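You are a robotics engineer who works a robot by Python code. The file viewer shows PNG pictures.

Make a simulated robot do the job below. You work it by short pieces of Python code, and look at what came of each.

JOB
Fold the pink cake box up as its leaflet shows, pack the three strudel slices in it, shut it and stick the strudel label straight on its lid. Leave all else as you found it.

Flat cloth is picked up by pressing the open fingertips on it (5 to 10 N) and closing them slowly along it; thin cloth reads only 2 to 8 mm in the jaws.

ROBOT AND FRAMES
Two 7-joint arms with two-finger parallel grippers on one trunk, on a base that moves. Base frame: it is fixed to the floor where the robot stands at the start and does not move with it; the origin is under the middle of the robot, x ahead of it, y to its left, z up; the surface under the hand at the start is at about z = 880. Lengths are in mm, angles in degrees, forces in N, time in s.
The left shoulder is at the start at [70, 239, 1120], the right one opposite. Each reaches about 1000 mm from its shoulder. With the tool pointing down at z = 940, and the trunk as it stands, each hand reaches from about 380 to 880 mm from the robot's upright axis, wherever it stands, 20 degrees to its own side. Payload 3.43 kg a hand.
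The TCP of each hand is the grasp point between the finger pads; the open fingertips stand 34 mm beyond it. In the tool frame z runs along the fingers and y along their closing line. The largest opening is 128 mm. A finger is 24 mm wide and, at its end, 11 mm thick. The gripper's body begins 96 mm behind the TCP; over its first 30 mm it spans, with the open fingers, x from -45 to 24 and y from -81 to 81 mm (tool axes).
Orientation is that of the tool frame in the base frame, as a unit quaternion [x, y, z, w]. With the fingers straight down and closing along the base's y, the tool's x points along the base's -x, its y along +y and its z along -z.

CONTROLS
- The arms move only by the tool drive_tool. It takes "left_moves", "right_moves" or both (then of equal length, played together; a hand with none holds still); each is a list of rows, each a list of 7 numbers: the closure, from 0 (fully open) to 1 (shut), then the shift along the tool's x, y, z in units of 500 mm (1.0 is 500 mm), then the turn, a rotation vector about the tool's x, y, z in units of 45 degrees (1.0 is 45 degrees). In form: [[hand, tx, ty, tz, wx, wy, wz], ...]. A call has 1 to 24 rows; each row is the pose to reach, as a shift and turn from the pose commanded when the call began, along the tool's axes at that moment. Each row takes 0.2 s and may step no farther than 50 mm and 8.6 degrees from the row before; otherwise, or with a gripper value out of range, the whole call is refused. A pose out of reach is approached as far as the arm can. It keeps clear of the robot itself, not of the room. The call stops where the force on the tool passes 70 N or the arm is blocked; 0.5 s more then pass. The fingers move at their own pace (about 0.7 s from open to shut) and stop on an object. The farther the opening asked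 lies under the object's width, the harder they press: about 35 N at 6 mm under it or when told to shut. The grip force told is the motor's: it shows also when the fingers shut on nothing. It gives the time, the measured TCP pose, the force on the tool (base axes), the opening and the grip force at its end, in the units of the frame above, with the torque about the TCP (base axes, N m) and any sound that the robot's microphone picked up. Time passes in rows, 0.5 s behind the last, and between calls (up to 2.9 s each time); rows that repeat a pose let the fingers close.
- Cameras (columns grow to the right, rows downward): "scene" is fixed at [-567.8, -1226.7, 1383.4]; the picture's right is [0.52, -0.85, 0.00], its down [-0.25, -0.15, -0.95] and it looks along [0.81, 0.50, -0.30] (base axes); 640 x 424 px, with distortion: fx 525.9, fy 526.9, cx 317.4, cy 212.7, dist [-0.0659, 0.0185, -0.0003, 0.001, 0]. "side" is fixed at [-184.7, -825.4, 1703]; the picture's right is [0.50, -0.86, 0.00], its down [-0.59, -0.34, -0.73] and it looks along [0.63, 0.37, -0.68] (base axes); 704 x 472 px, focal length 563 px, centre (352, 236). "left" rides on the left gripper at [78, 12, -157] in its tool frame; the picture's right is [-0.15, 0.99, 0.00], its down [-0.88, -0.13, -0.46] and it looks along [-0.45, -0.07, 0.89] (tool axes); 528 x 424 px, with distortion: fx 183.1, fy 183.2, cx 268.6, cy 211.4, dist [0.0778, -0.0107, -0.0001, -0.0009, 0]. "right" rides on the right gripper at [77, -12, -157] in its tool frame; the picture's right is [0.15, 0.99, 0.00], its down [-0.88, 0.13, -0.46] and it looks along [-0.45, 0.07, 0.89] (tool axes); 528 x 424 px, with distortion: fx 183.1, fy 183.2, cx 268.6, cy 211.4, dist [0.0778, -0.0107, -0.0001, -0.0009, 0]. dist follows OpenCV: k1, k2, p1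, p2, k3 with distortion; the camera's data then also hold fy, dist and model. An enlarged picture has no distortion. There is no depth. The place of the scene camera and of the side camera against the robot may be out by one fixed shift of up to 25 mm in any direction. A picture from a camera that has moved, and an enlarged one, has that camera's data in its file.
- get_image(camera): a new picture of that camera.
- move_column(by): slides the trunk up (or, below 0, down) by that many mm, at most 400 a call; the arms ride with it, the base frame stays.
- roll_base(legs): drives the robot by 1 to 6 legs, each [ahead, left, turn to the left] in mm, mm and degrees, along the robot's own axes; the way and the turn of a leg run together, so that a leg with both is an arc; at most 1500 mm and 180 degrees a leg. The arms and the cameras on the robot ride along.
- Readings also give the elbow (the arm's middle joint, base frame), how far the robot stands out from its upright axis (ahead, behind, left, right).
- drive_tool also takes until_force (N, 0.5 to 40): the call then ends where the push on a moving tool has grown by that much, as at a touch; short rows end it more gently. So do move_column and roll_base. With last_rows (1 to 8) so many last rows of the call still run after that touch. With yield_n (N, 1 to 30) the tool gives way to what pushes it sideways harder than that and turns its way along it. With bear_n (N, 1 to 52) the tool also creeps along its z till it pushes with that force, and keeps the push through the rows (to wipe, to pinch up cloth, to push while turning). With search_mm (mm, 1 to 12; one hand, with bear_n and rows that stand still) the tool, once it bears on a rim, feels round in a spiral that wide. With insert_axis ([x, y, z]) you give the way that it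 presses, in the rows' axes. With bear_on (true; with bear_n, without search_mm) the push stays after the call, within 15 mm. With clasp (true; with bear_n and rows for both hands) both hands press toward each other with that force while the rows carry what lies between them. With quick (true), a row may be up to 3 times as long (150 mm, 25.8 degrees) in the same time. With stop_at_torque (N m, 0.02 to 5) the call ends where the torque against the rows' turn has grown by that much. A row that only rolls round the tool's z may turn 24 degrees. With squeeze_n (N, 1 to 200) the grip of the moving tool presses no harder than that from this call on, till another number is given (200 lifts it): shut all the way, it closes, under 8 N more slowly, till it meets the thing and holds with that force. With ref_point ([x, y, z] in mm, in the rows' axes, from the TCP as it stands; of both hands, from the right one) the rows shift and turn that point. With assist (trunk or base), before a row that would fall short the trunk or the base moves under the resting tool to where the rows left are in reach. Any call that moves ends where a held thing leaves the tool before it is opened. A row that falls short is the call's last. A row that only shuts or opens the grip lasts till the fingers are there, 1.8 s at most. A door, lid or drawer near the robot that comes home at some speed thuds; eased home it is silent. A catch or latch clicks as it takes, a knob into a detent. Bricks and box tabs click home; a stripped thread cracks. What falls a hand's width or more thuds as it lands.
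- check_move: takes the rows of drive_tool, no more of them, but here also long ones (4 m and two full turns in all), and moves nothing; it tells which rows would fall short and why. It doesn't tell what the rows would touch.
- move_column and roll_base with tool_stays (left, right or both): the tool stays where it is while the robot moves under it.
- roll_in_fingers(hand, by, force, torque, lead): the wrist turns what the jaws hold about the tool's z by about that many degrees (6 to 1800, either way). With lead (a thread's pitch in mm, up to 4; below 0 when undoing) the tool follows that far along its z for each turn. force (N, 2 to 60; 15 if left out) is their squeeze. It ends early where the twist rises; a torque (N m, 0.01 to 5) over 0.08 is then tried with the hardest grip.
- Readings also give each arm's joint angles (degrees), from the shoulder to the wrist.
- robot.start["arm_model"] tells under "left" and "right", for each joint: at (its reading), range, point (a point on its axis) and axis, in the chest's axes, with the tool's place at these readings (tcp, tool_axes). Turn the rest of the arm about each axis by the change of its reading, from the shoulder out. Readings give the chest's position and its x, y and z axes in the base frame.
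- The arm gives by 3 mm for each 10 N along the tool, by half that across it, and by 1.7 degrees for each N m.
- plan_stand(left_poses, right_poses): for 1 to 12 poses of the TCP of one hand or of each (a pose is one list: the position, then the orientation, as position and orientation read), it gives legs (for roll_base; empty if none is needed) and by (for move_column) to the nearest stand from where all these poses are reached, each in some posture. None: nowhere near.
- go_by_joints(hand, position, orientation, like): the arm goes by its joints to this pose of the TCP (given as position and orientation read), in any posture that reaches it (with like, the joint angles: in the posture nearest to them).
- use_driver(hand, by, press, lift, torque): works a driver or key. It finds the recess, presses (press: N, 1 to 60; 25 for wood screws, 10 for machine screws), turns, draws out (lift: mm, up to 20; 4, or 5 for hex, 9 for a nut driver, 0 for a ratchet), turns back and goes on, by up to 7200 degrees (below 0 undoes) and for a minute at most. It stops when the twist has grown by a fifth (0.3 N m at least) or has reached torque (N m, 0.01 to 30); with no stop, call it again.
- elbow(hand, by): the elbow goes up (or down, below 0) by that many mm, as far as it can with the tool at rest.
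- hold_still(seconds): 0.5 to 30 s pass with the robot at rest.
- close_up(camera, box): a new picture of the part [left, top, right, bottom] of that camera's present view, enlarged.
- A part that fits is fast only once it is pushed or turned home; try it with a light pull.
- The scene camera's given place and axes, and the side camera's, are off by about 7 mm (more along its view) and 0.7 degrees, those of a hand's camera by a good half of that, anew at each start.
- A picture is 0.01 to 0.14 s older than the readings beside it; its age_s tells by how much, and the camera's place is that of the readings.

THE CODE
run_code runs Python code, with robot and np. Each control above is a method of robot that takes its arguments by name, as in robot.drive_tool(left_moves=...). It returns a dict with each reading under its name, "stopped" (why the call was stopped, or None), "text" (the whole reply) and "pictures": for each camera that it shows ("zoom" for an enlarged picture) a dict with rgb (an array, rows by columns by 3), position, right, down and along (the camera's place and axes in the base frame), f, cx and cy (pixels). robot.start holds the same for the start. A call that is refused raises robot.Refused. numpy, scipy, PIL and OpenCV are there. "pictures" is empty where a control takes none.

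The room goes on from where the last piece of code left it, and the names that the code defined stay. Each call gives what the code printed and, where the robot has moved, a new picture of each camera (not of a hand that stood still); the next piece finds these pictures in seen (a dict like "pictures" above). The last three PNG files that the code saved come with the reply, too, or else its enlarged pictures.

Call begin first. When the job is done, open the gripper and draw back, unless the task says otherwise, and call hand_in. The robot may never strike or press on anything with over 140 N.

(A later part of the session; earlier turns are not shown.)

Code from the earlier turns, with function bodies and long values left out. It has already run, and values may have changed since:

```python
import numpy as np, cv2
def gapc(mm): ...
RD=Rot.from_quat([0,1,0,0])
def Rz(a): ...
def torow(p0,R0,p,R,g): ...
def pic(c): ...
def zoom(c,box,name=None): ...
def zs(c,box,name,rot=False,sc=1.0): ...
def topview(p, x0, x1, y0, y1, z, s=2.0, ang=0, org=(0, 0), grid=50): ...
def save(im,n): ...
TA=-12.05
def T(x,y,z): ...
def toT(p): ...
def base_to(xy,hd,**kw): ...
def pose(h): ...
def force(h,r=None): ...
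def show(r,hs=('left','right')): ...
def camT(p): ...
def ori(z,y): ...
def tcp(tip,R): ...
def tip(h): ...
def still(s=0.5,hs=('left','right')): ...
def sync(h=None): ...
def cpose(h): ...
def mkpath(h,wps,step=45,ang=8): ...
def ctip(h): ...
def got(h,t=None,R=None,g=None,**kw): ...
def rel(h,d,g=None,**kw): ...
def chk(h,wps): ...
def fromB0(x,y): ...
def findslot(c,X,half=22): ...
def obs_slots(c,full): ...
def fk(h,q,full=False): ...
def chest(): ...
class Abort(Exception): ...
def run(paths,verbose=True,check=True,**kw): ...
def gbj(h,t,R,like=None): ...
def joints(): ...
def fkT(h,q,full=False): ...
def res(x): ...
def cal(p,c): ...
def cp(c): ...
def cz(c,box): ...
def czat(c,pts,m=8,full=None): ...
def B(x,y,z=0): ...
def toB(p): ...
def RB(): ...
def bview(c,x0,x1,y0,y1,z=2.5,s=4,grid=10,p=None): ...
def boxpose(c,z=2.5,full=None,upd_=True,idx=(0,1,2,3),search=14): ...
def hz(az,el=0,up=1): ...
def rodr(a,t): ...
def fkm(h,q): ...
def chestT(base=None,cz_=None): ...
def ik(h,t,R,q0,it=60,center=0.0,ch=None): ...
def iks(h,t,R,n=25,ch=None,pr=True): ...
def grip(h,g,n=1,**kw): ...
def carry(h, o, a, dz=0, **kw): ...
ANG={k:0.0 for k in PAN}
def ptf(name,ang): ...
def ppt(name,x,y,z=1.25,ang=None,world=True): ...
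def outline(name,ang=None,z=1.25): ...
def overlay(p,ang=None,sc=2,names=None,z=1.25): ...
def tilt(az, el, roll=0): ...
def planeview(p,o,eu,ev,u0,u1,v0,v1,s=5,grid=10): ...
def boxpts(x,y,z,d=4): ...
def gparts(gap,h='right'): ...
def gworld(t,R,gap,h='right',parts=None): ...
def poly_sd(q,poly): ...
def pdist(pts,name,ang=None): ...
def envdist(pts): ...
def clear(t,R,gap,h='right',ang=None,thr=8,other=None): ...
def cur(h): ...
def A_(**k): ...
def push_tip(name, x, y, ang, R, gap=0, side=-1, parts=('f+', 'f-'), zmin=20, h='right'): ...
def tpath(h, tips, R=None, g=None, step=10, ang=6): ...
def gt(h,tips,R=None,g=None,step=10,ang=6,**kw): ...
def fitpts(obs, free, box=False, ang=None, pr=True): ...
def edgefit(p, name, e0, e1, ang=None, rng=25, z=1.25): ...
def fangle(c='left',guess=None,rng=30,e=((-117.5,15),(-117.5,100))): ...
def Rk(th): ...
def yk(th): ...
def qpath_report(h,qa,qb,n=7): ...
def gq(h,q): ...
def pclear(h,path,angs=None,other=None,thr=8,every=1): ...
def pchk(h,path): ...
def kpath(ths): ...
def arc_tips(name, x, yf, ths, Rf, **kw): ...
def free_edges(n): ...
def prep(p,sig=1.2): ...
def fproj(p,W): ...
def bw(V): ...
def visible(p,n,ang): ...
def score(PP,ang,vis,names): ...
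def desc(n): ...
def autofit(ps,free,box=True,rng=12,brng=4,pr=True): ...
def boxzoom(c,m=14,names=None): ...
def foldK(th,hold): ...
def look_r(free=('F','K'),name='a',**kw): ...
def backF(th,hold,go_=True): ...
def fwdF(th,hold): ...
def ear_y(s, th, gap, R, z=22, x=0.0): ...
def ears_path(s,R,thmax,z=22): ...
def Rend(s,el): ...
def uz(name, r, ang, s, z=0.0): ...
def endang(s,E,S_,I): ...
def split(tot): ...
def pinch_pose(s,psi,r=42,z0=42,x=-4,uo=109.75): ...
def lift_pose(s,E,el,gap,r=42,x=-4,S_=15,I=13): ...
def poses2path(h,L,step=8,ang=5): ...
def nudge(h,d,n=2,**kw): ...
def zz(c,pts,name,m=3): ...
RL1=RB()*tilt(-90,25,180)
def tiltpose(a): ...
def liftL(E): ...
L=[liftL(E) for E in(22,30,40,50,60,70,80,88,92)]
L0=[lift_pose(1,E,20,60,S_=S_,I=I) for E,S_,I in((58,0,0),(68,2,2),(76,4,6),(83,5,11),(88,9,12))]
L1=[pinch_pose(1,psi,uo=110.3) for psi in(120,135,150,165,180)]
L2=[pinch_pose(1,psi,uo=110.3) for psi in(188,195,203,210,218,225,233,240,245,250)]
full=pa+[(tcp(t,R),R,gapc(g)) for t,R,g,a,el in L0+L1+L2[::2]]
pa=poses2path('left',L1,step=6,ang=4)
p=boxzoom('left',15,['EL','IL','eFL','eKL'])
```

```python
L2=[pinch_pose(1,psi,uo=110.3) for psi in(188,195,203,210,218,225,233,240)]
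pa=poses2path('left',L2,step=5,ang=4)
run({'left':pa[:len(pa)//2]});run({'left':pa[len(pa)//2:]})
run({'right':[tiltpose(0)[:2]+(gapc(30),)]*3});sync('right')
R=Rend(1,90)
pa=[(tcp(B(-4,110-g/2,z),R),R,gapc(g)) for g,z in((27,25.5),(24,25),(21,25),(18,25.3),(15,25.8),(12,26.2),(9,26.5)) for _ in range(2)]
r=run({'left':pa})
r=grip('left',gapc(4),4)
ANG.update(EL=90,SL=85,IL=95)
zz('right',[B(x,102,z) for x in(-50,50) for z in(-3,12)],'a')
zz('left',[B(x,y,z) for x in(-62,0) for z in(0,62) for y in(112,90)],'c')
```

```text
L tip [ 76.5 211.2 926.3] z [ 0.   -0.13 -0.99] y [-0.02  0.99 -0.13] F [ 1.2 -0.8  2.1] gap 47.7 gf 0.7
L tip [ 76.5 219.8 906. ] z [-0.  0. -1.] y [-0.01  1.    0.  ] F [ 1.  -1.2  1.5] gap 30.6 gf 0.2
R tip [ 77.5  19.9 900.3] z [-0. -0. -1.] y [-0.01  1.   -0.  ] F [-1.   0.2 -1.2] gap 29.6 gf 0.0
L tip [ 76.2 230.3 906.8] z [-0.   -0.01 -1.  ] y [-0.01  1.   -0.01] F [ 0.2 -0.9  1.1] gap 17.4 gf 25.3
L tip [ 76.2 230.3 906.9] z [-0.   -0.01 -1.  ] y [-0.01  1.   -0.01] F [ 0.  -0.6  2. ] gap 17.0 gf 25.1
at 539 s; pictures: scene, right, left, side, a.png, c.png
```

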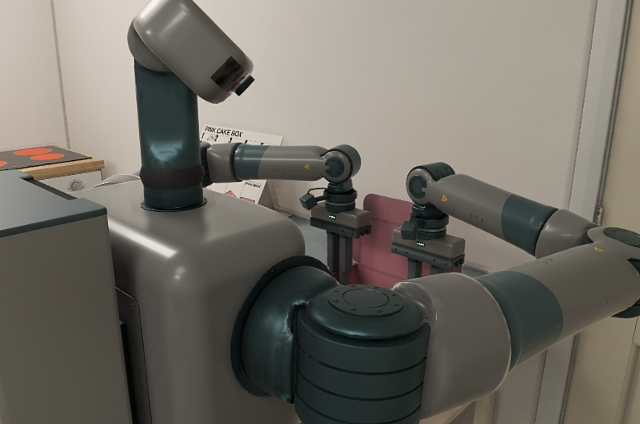

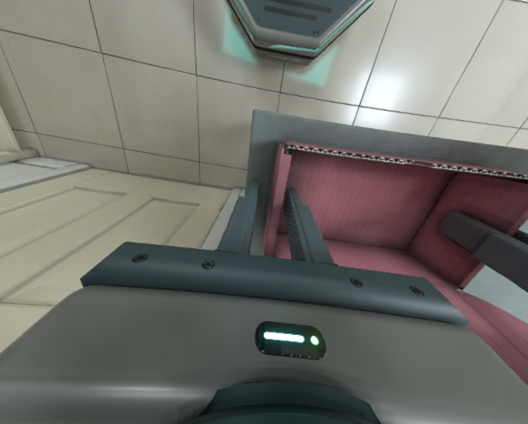

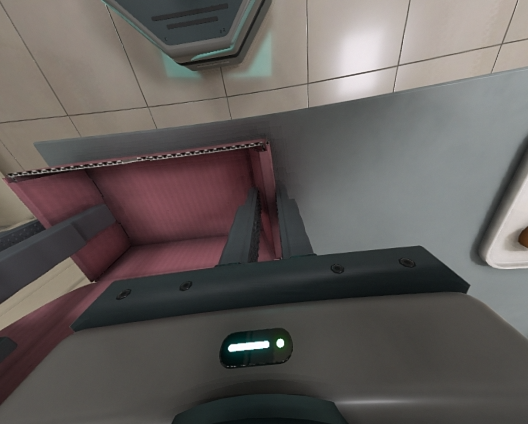

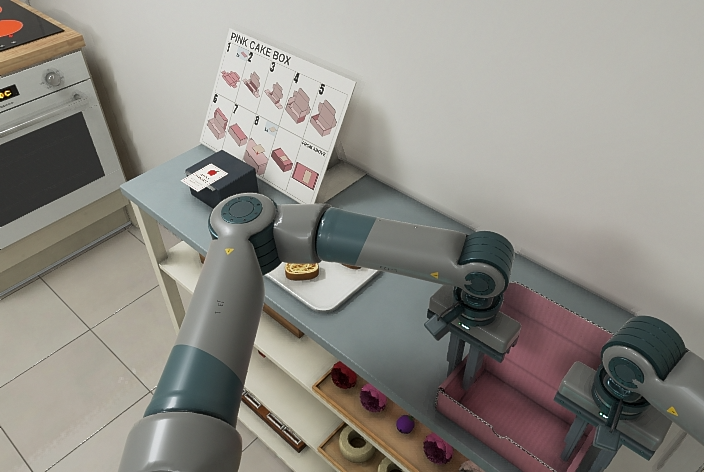

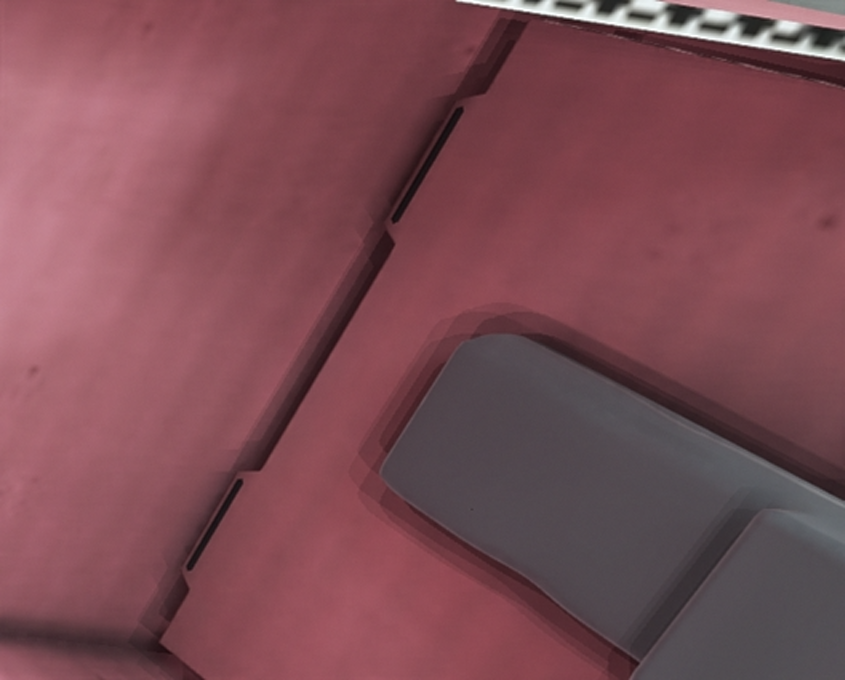

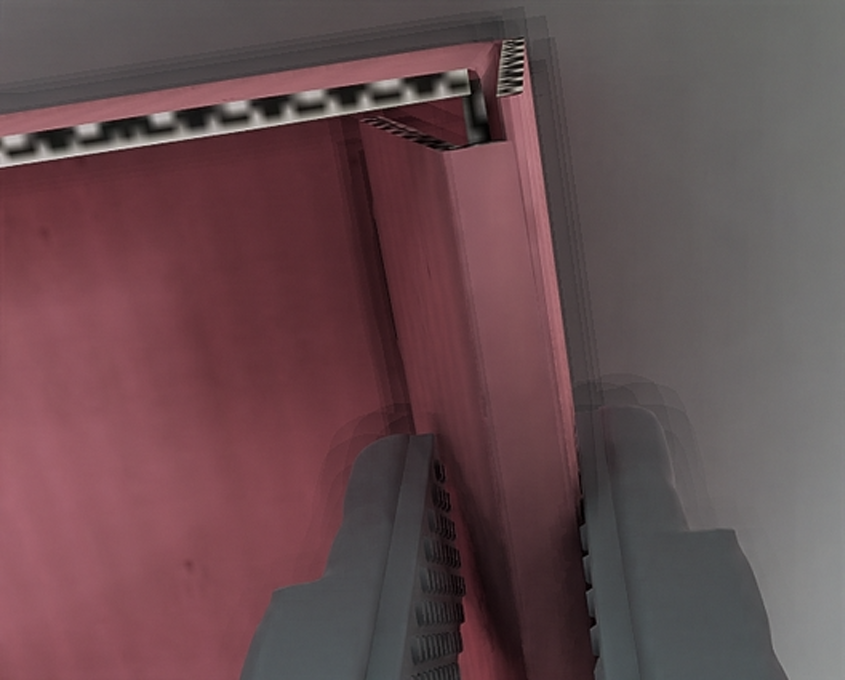

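```python
t0=ctip('left')
for el in(88,86):
    R=Rend(1,el);r=run({'left':[(tcp(t0+[0,0,1.0],R),R,gapc(4))]*4})
    if r['left_finger_gap']<10.5: break
zz('right',[B(x,102,z) for x in(-50,50) for z in(-3,12)],'a')
zz('left',[B(x,y,z) for x in(-62,0) for z in(0,62) for y in(112,90)],'c')
```

```text
L tip [ 75.6 231.1 908. ] z [ 0.   -0.04 -1.  ] y [-0.01  1.   -0.04] F [-0.3  0.   0.6] gap 14.2 gf 27.1
L tip [ 76.7 230.6 908.3] z [ 0.   -0.06 -1.  ] y [-0.01  1.   -0.06] F [ 1.  -1.1  0.9] gap 10.3 gf 26.3
at 541 s; pictures: scene, left, side, a.png, c.png
```

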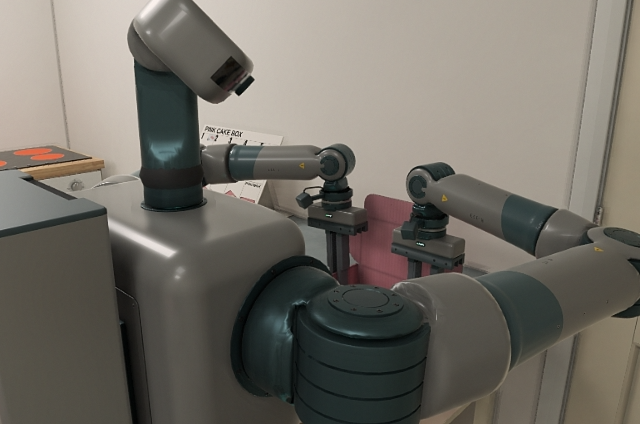

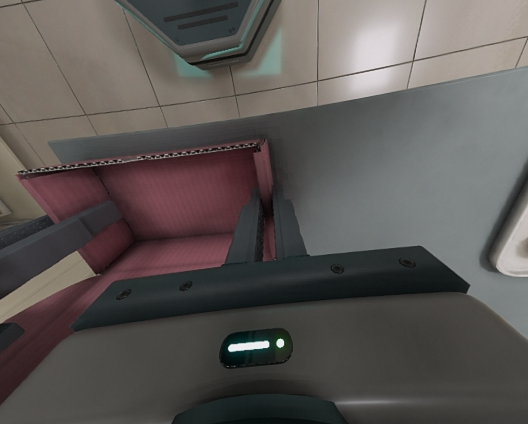

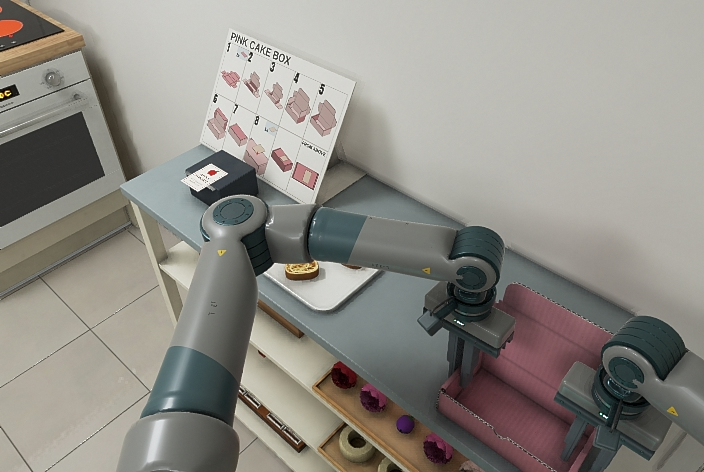

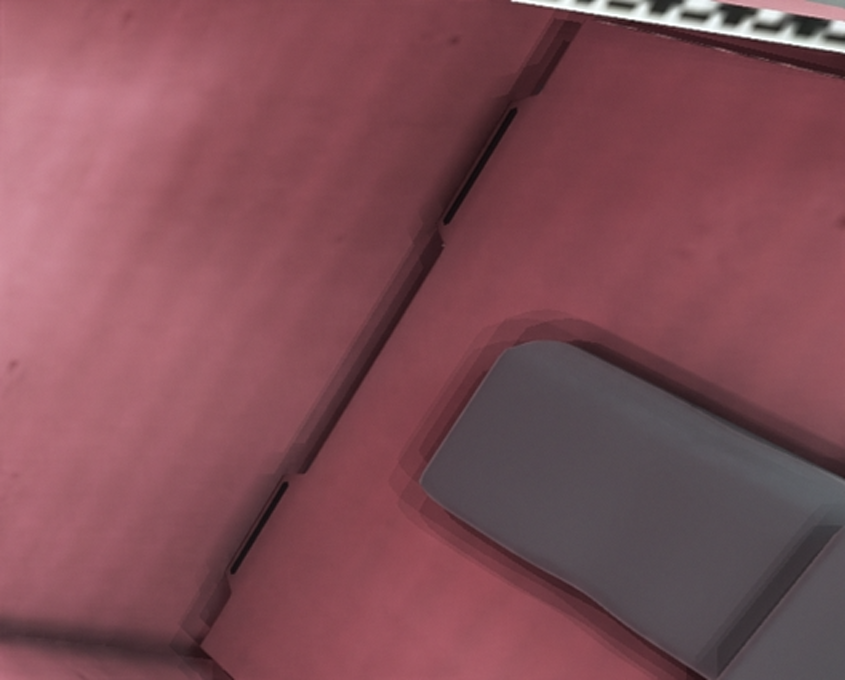

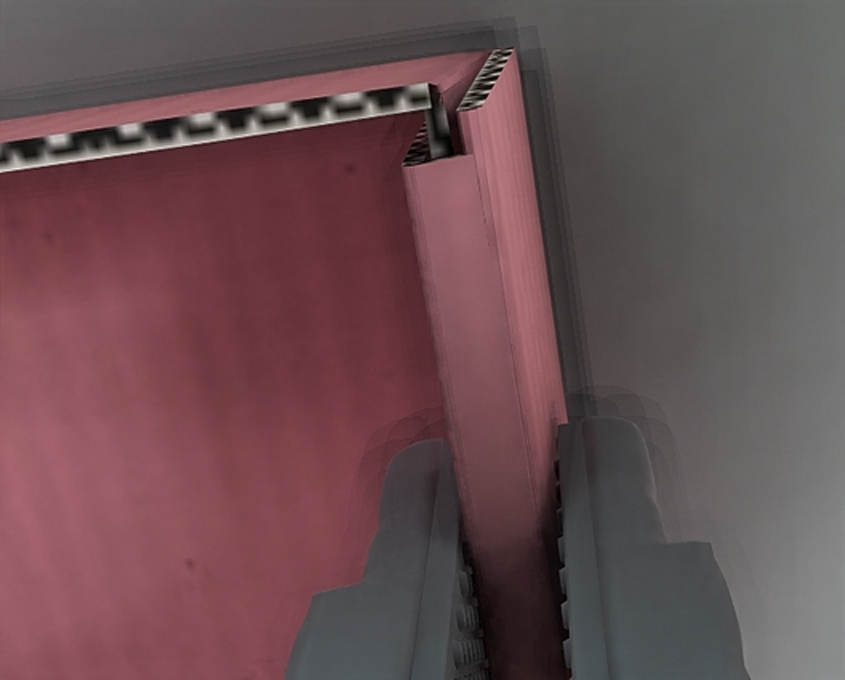

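```python
for el in(88,90):
    R=Rend(1,el);r=run({'left':[(tcp(t0+[0,0,1.0],R),R,gapc(4))]*4})
zz('right',[B(x,102,z) for x in(-50,50) for z in(-3,12)],'a')
zz('left',[B(x,y,z) for x in(-62,0) for z in(0,62) for y in(112,90)],'c')
```

```text
L tip [ 75.8 229.8 907.2] z [-0.   -0.03 -1.  ] y [-0.01  1.   -0.03] F [-0.2  0.8  0. ] gap 9.5 gf 22.6
L tip [ 75.5 230.4 907.2] z [-0.  0. -1.] y [-0.01  1.    0.  ] F [-0.5 -0.9  0.8] gap 8.1 gf 26.4
at 543 s; pictures: scene, left, side, a.png, c.png
```

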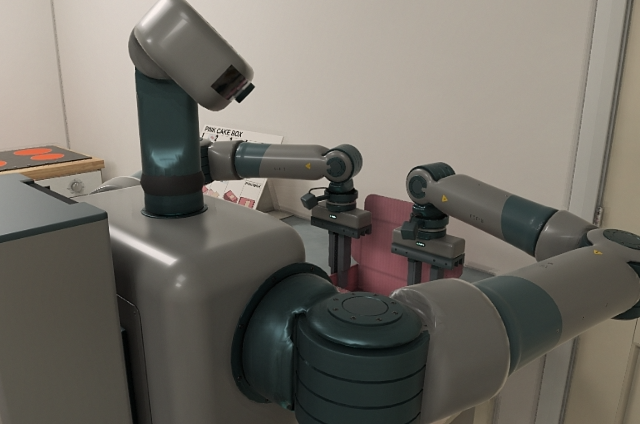

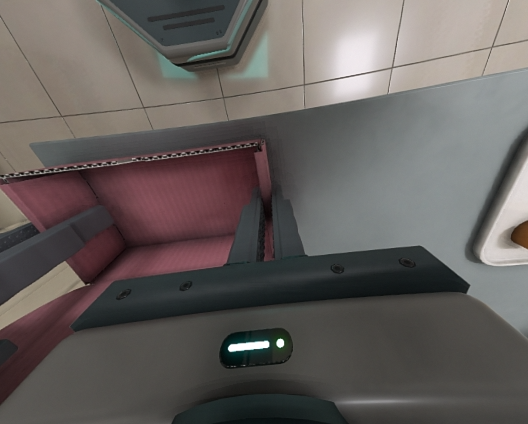

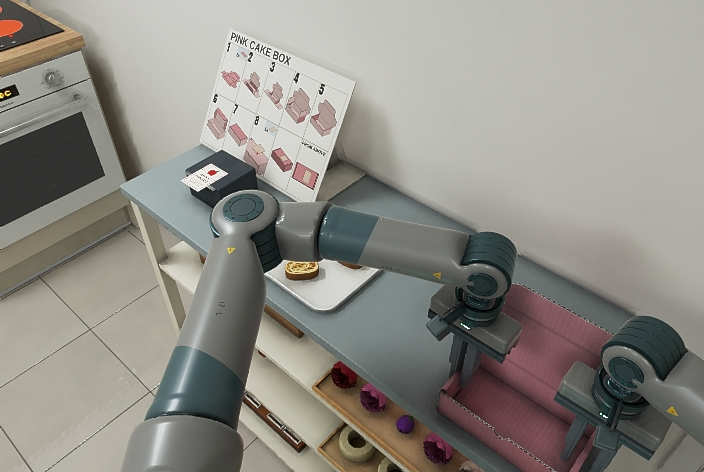

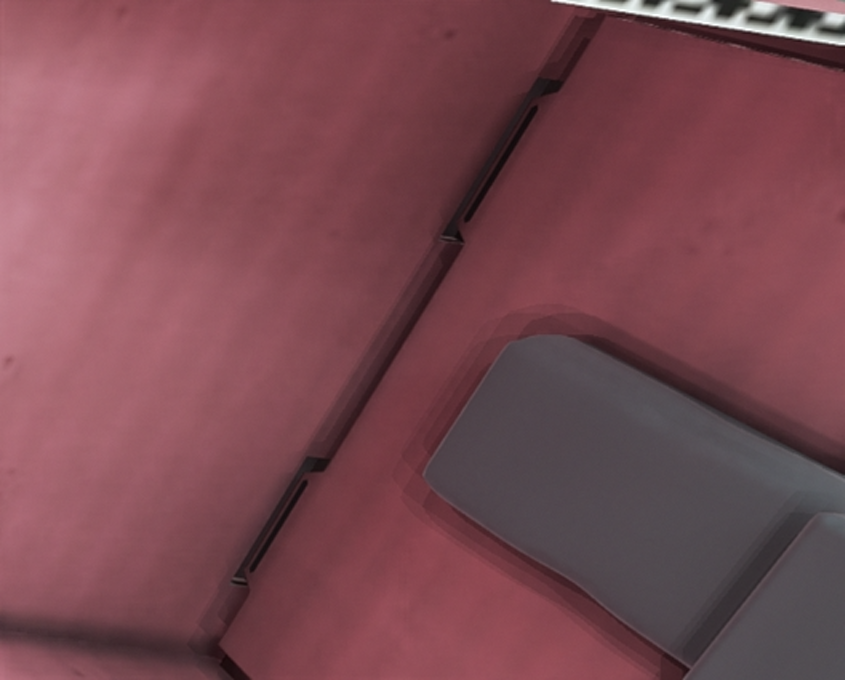

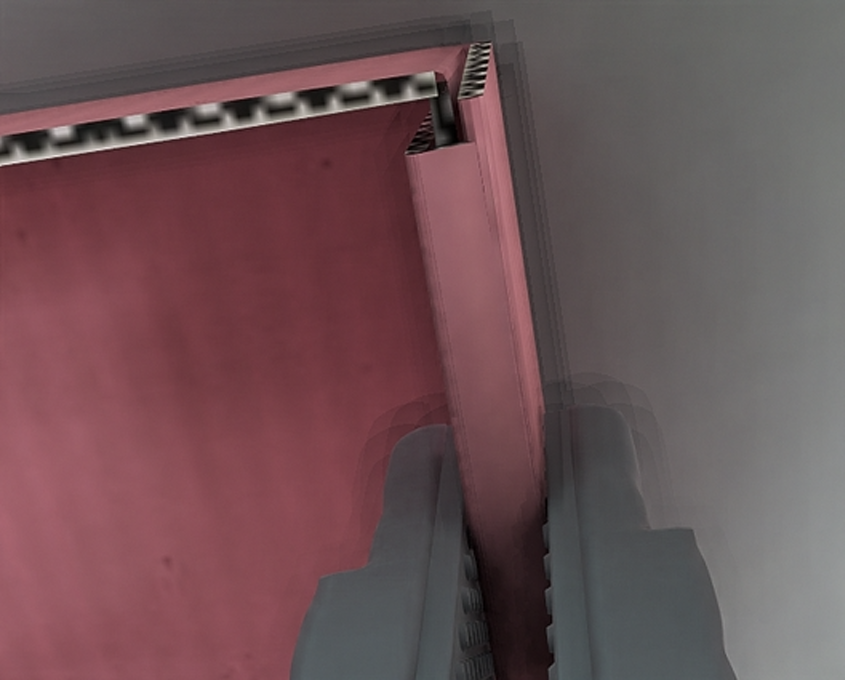

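```python
r=grip('left',gapc(4),2,squeeze_n=12)
heard=0
for k in range(9):
    r=nudge('left',[0,0,-2.5],n=3)
    if 'heard' in r: heard+=str(r['heard']).count('click')
    if heard>=2 or force('left')[2]>36 or toB(tip('left'))[2]<12: break
print(heard)
zz('right',[B(x,102,z) for x in(-50,50) for z in(-3,12)],'a')
```

```text
L tip [ 75.5 230.4 907.2] z [-0.  0. -1.] y [-0.01  1.    0.  ] F [-0.1 -0.9  0.1] gap 8.1 gf 25.9
L tip [ 75.6 230.4 907.2] z [-0.  0. -1.] y [-0.01  1.    0.  ] F [-0.7  0.6  7.8] gap 8.1 gf 26.1
L tip [ 75.5 230.4 907.2] z [-0.    0.01 -1.  ] y [-0.02  1.    0.01] F [-1.5  0.8 10.9] gap 8.1 gf 26.4
L tip [ 75.8 229.8 908.9] z [-0.    0.01 -1.  ] y [-0.02  1.    0.01] F [-2.4  0.9 17.9] gap 8.1 gf 26.3
L tip [ 75.9 229.8 908.8] z [-0.    0.01 -1.  ] y [-0.02  1.    0.01] F [-2.3  2.  21.8] gap 8.1 gf 26.7
L tip [ 76.  229.9 908.8] z [ 0.    0.01 -1.  ] y [-0.02  1.    0.01] F [-3.   2.8 28.8] gap 8.1 gf 26.4
L tip [ 77.1 230.3 901.6] z [ 0.    0.01 -1.  ] y [-0.02  1.    0.01] F [-1.4  1.2 17.3] gap 9.2 gf 12.0
  >> heard: click, click
2
at 550 s; pictures: scene, left, side, a.png
```

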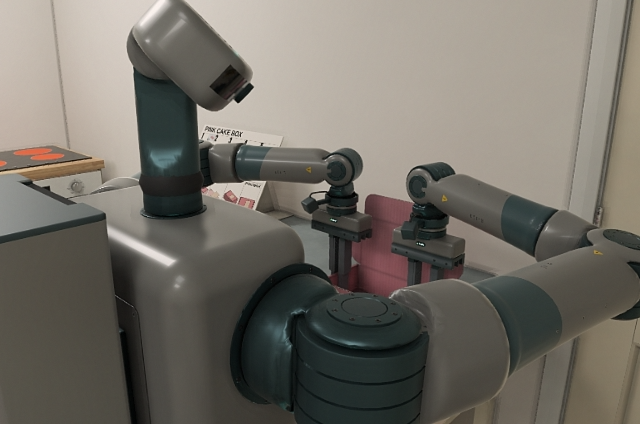

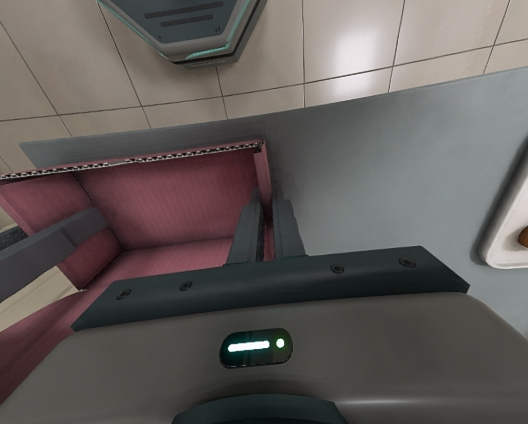

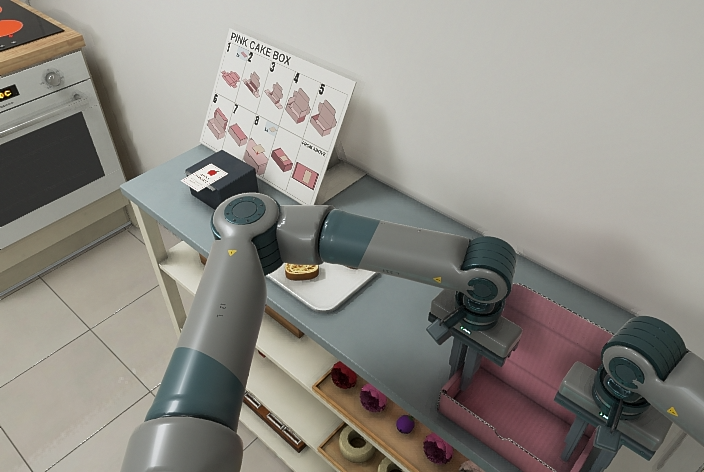

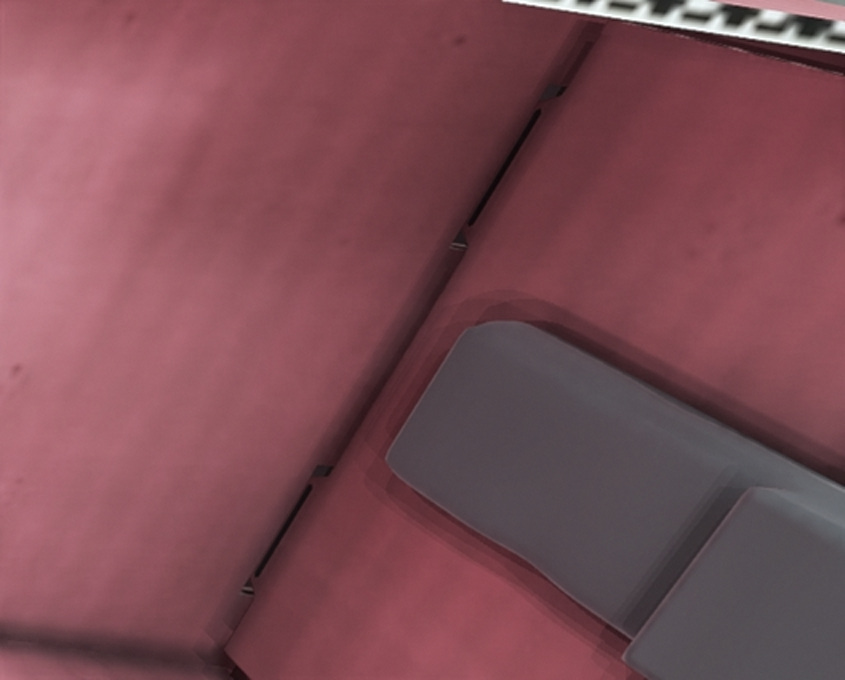

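```python
r=nudge('left',[0,0,6],n=3)
r=grip('left',gapc(30),3);sync('left')
gt('left',[ctip('left')+[0,0,60],B(-25,130,160)],step=20)
gt('right',[ctip('right')+[0,0,65],B(-30,-150,150)],step=20)
ANG.update(EL=89.5,SL=90,IL=90,ER=89.5,SR=90,IR=90,eFL=90,eKL=90,eFR=90,eKR=90)
still(0.5,[])
pl=boxzoom('left',15);pr_=boxzoom('right',15);autofit([pl,pr_],['F','K'],rng=3,brng=5);save(overlay(pl),'a')
gt('right',[B(-110,-330,200)],step=40)
gt('left',[B(-110,130,200)],step=40)
r=base_to(T(-489,270,0),TA);sync()
got('left',[160,620,1000],RD,0.0);still(0.5,[]);joints()
pt=czat('left',[[x,y,890] for x in(10,270) for y in(480,740)],m=3)
save(topview(pt,10,280,480,740,905,s=3.6,grid=20),'b')
```

```text
L tip [ 77.1 230.4 901.6] z [ 0.  0. -1.] y [-0.02  1.    0.  ] F [-0.4 -1.3  4. ] gap 9.2 gf 12.5
L tip [ 76.1 231.2 898.5] z [ 0.  0. -1.] y [-0.02  1.    0.  ] F [-0.3  0.3 -0.4] gap 29.8 gf 0.0
L tip [  53.1  255.2 1040.7] z [ 0.  0. -1.] y [-0.02  1.    0.  ] F [ 0.2 -0.3  0.6] gap 29.8 gf 0.1
R tip [  53.1  -24.2 1031.7] z [-0.01 -0.01 -1.  ] y [-0.01  1.   -0.01] F [-0.5 -0.7 -0.3] gap 29.6 gf 0.1
box [ 82.7 125.9] 0.7 {'F': 85.1, 'K': 90.2}
R tip [ -24.2 -207.3 1080. ] z [-0. -0. -1.] y [-0.01  1.   -0.  ] F [-0.4 -0.4 -0.1] gap 29.6 gf 0.0
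L tip [ -27.6  253.8 1081.2] z [ 0.  0. -1.] y [-0.01  1.    0.  ] F [-0.1 -0.1  0. ] gap 29.8 gf 0.0
[-199.7, -559.7, -12.3] None T [-486.77  272.79    0.  ]
L tip [157.  620.5 998.9] z [-0. -0. -1.] y [ 0.  1. -0.] F [ 0.3 -0.4 -0.4] gap 127.9 gf 0.1
left [103.4, 48.7, -89.6, 88.2, -81.5, 100.5, -139.7] elbow [-120.  811. 1204.]
right [113.8, 48.5, -82.4, 120.2, -63.1, 103.5, -103.9] elbow [-137. -263. 1261.]
at 566 s; pictures: scene, right, left, side, a.png, b.png
```

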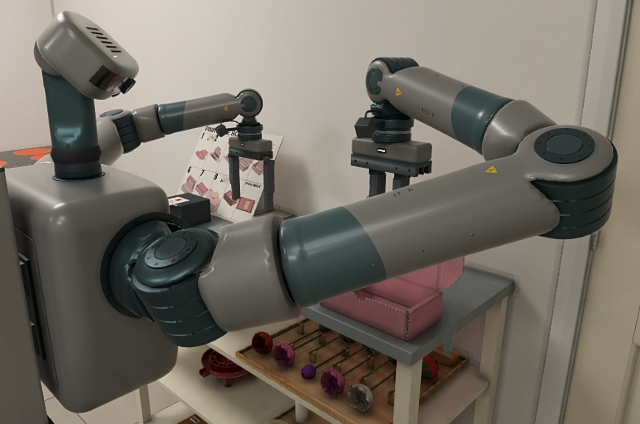

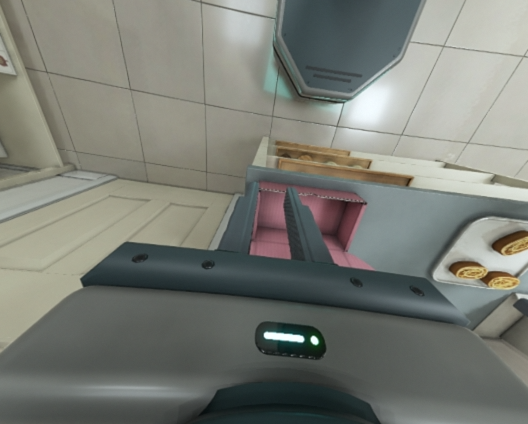

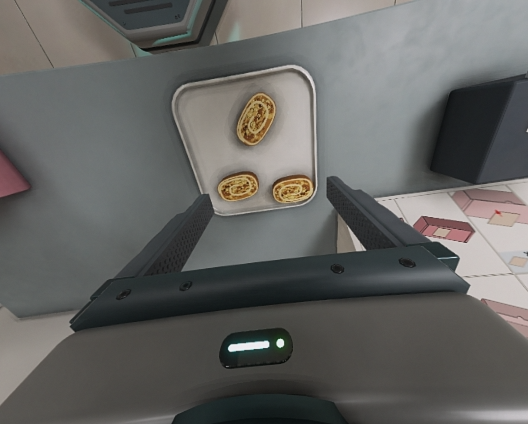

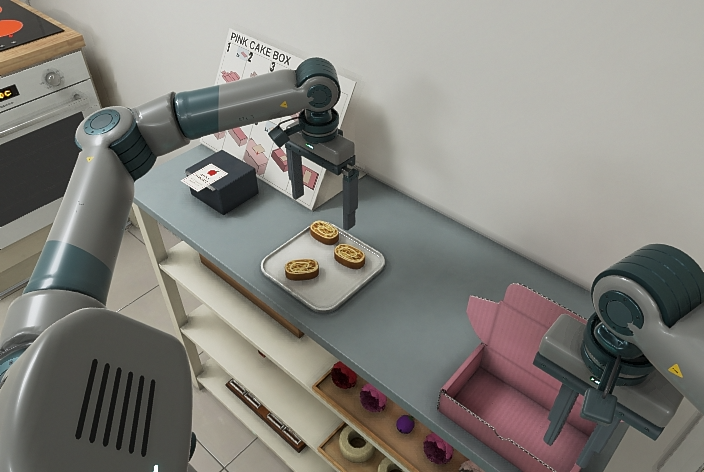

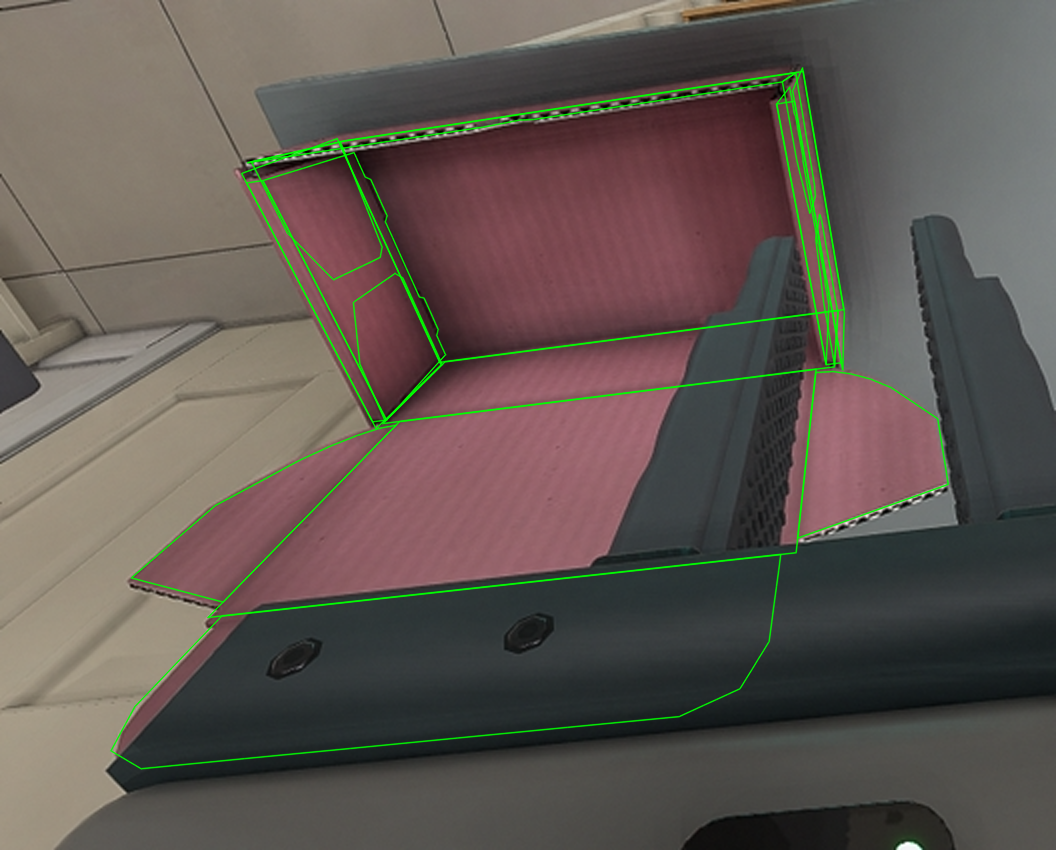

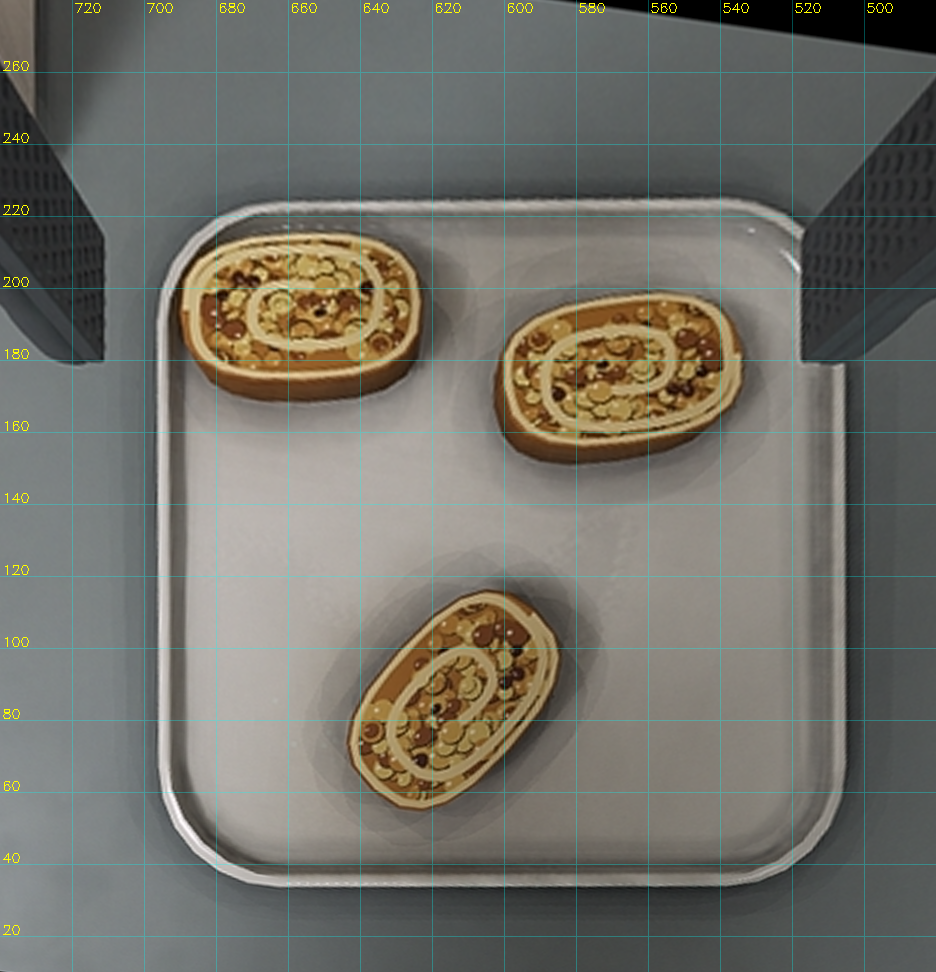

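```python
ps=czat('side',[[x,y,890] for x in(20,240) for y in(495,705)],m=3)
save(cv2.resize(ps['rgb'],None,fx=1.5,fy=1.5),'a')
# height of slice tops by matching the texture between the two views
for nm,c in dict(A=(85,614),B=(177,567),C=(195,656)).items():
    best=[]
    for z in np.arange(893,915,0.5):
        a=topview(pt,-14,14,-14,14,z,s=3,org=c,grid=0).astype(float).mean(2)
        b=topview(ps,-20,20,-20,20,z,s=3,org=c,grid=0).astype(float).mean(2)
        m=cv2.matchTemplate(cv2.GaussianBlur(b,(0,0),1.5).astype(np.float32),cv2.GaussianBlur(a,(0,0),1.5).astype(np.float32),cv2.TM_CCOEFF_NORMED)
        i=np.unravel_index(m.argmax(),m.shape);best.append((z,m.max(),(18-i[0])/3,(18-i[1])/3))
    best=np.array(best);k=np.hypot(best[:,2],best[:,3])+20*(best[:,1]<0.5);print(nm,best[k.argmin()])
got('left',[260,620,990],RD);still(0.5,[])
pt2=czat('left',[[x,y,890] for x in(120,240) for y in(510,700)],m=3)
save(topview(pt2,120,250,510,710,903,s=5,grid=10),'b')
```

```text
A [904.5    0.97   0.     0.33]
B [904.5    0.97  -0.67   0.67]
C [904.     0.98  -0.67   0.33]
L tip [259.5 619.8 990. ] z [-0. -0. -1.] y [ 0.  1. -0.] F [-1.2  0.3 -0.8] gap 127.9 gf 0.1
at 568 s; pictures: scene, left, side, a.png, b.png
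```

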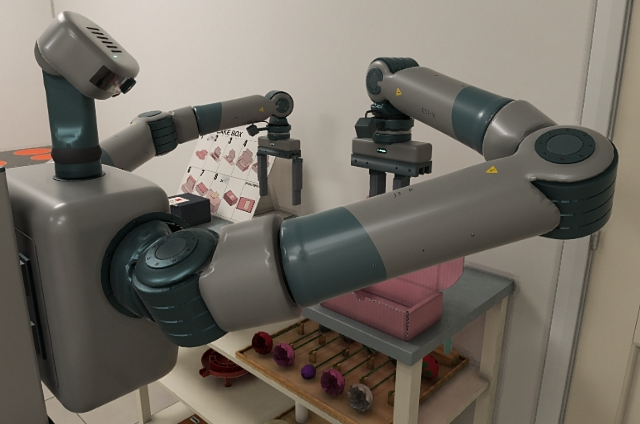

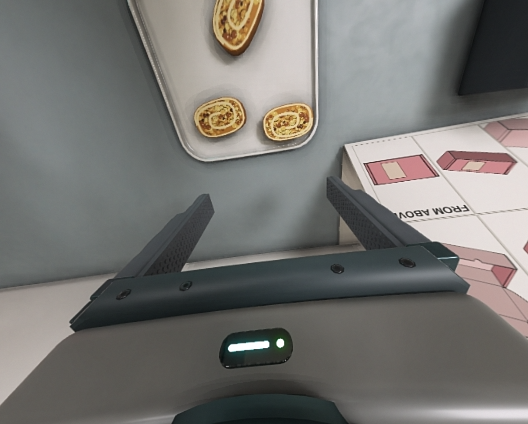

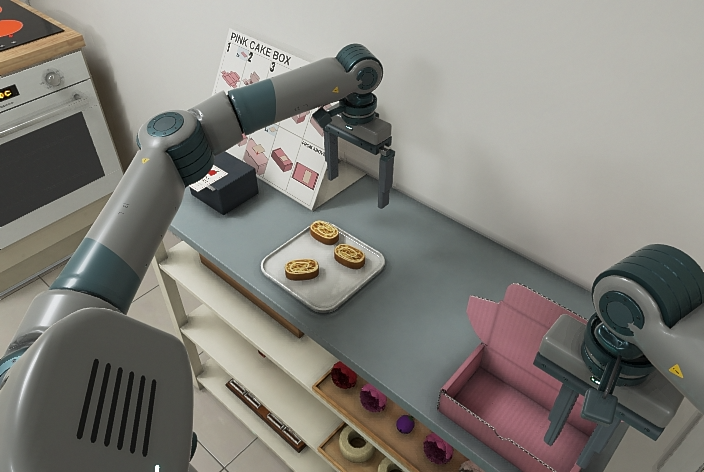

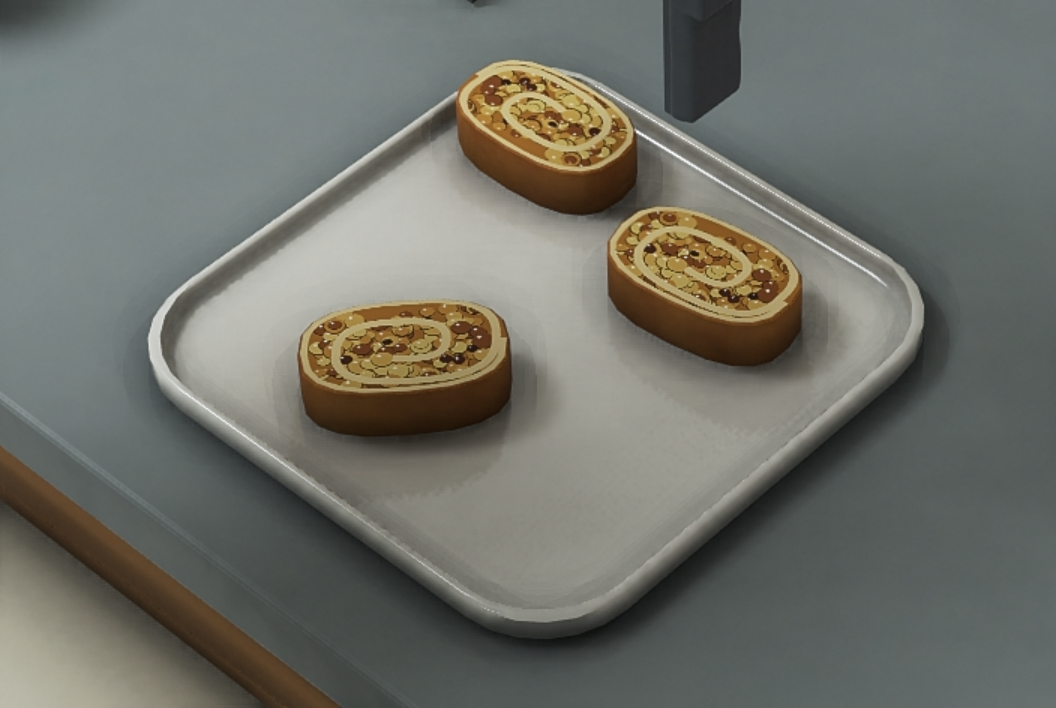

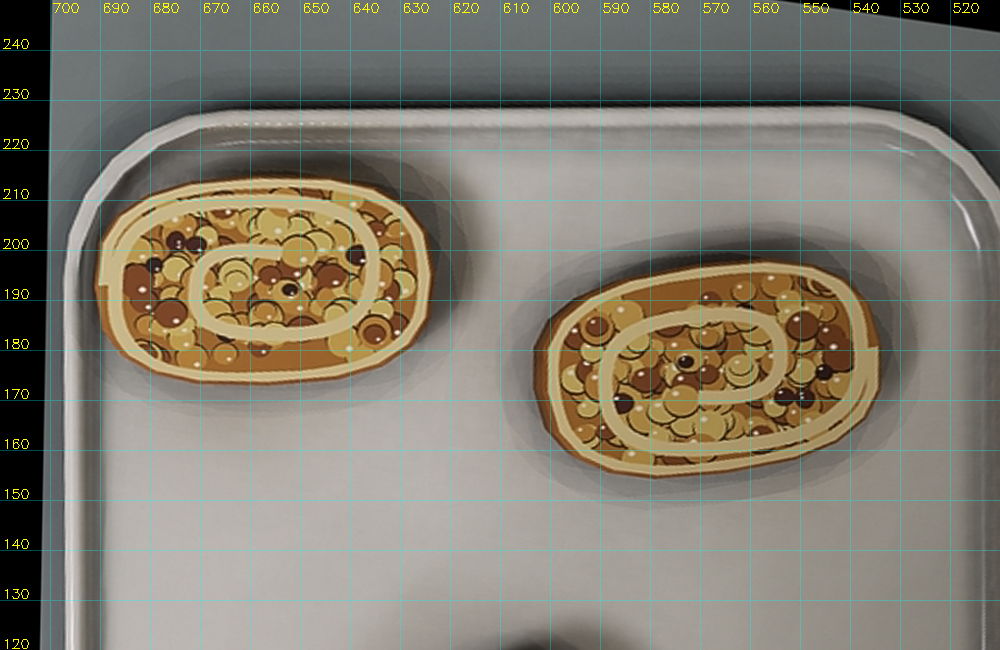

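```python
def findslice(p,c,z=904.4,r=48):
    s=4;tv=topview(p,-r,r,-r,r,z,s=s,org=c,grid=0).astype(float)
    m=((tv[...,0]-tv[...,2])/(tv.mean(2)+20)>0.28)&(tv[...,1]>tv[...,2]*1.12)
    m=cv2.morphologyEx(m.astype(np.uint8),cv2.MORPH_CLOSE,np.ones((13,13),np.uint8))
    k,lab,st,cen=cv2.connectedComponentsWithStats(m);j=lab[r*s,r*s]
    ii,jj=np.nonzero(lab==j);X=np.c_[c[0]+r-ii/s,c[1]+r-jj/s];mu=X.mean(0);w,v=np.linalg.eigh(np.cov(X.T));a=np.degrees(np.arctan2(v[1,1],v[0,1]));a=(a+60)%180-60
    q=(X-mu)@v;print('slice',np.round(mu,1),round(a,1),'size',np.round(np.ptp(q,axis=0),1));return mu,a
SLI={'A':findslice(pt,(85,614)),'B':findslice(pt2,(177,567)),'C':findslice(pt2,(194,657))}
def pick(n,ztip=887.5,gap=62,sq=6):
    c,a=SLI[n];R=Rz(a)*RD
    gt('left',[([c[0],c[1],max(985,ctip('left')[2])],R,gapc(gap)),[c[0],c[1],935]],step=35,ang=8,verbose=False)
    gt('left',[[c[0],c[1],912]],step=12,verbose=False)
    print('tip',tip('left'))
    r=gt('left',[[c[0],c[1],ztip]],step=5,until_force=4)
    r=grip('left',gapc(25),4,squeeze_n=sq)
    still(0.5,['left']);return r
pick('A')
zz('left',[[SLI['A'][0][0]+a,SLI['A'][0][1]+b,900] for a in(-55,55) for b in(-55,55)],'a')
```

```text
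slice [ 85.6 613.8] -42.5 size [42.6 68.4]
slice [176.5 568.7] 97.3 size [42.5 69.9]
slice [194.1 657. ] 92.3 size [42.6 68.4]
tip [ 85.79 612.84 910.7 ]
L tip [ 86.4 614.6 887.5] z [-0.  0. -1.] y [ 0.68  0.74 -0.  ] F [ 0.7 -0.1 -0.1] gap 61.7 gf 0.0
L tip [ 86.6 614.9 887.1] z [ 0.    0.01 -1.  ] y [0.68 0.74 0.01] F [ 0.3 -0.   0. ] gap 34.2 gf 7.7
L tip [ 86.4 615.2 887. ] z [ 0.  0. -1.] y [0.68 0.74 0.  ] F [ 0.3 -0.1 -0.5] gap 33.8 gf 5.7
at 577 s; pictures: scene, left, side, a.png
```

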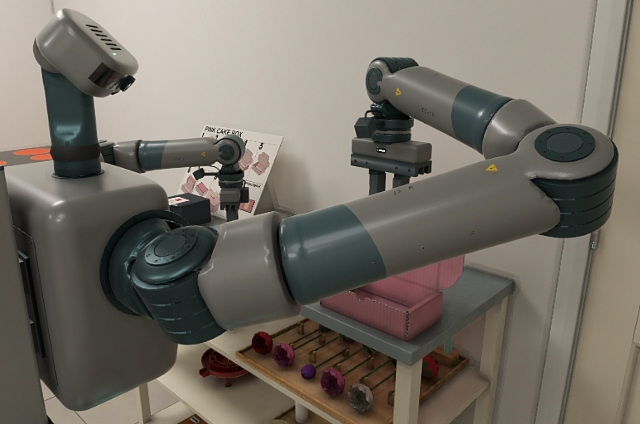

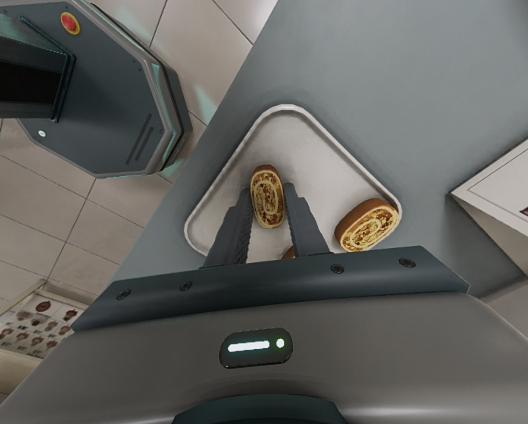

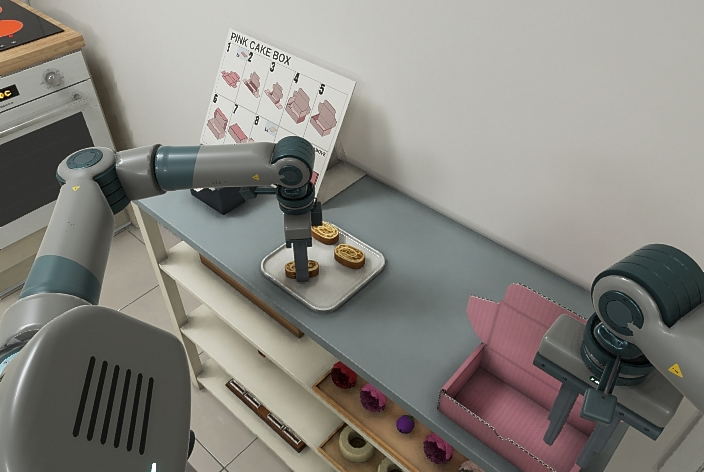

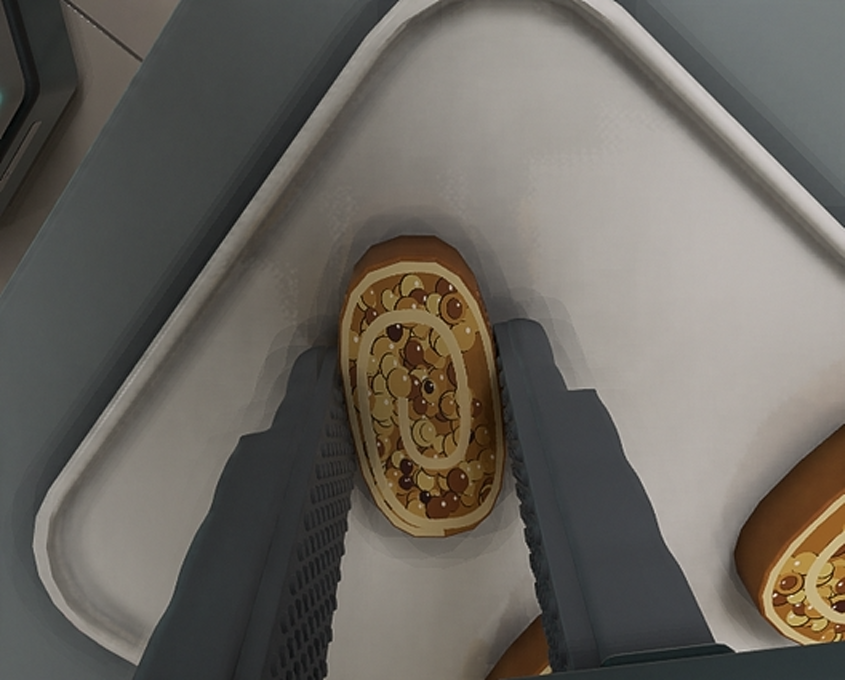

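```python
r=grip('left',gapc(52),3);still(1,[])
c=SLI['A'][0]
p=zz('left',[[c[0]+a,c[1]+b,900] for a in(-55,55) for b in(-55,55)],'a')
r=grip('left',gapc(44),2,squeeze_n=3)
r=grip('left',gapc(37),4)
still(0.5,['left'])
zz('left',[[c[0]+a,c[1]+b,900] for a in(-55,55) for b in(-55,55)],'b')
r=rel('left',[0,0,8],step=3);still(1,['left'])
zz('side',[[c[0]+a,c[1]+b,900] for a in(-55,55) for b in(-55,55)],'c')
```

```text
L tip [ 86.6 614.8 887. ] z [ 0.  0. -1.] y [0.68 0.74 0.  ] F [-0.2  0.1  0.5] gap 52.1 gf 0.0
L tip [ 86.4 615.6 886.9] z [-0.  0. -1.] y [ 0.68  0.74 -0.  ] F [-0.2  0.4 -0.1] gap 45.0 gf 0.1
L tip [ 85.2 614.3 887.8] z [-0.  0. -1.] y [ 0.68  0.74 -0.  ] F [ 0.5 -0.5  0.8] gap 38.2 gf 3.2
STOPPED stopped in row 4 (left hand): the held thing left the tool; the commanded pose is now the measured one
Traceback (most recent call last):
  File "code83", line 6, in <module>
    r=grip('left',gapc(37),4)
  File "code26", line 3, in grip
    p,R=CMD[h];return run({h:[(p,R,g)]*n},check=False,**kw)
                      ~~~^^^^^^^^^^^^^^^^^^^^^^^^^^^^^^^^^^
  File "code15", line 29, in run
    if r['stopped'] and 'until_force' not in kw and 'stop_at_torque' not in kw: raise Abort('stopped')
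                                                                                ^^^^^^^^^^^^^^^^^^^^^^
Abort: stopped
at 581 s; pictures: scene, left, side, a.png
```

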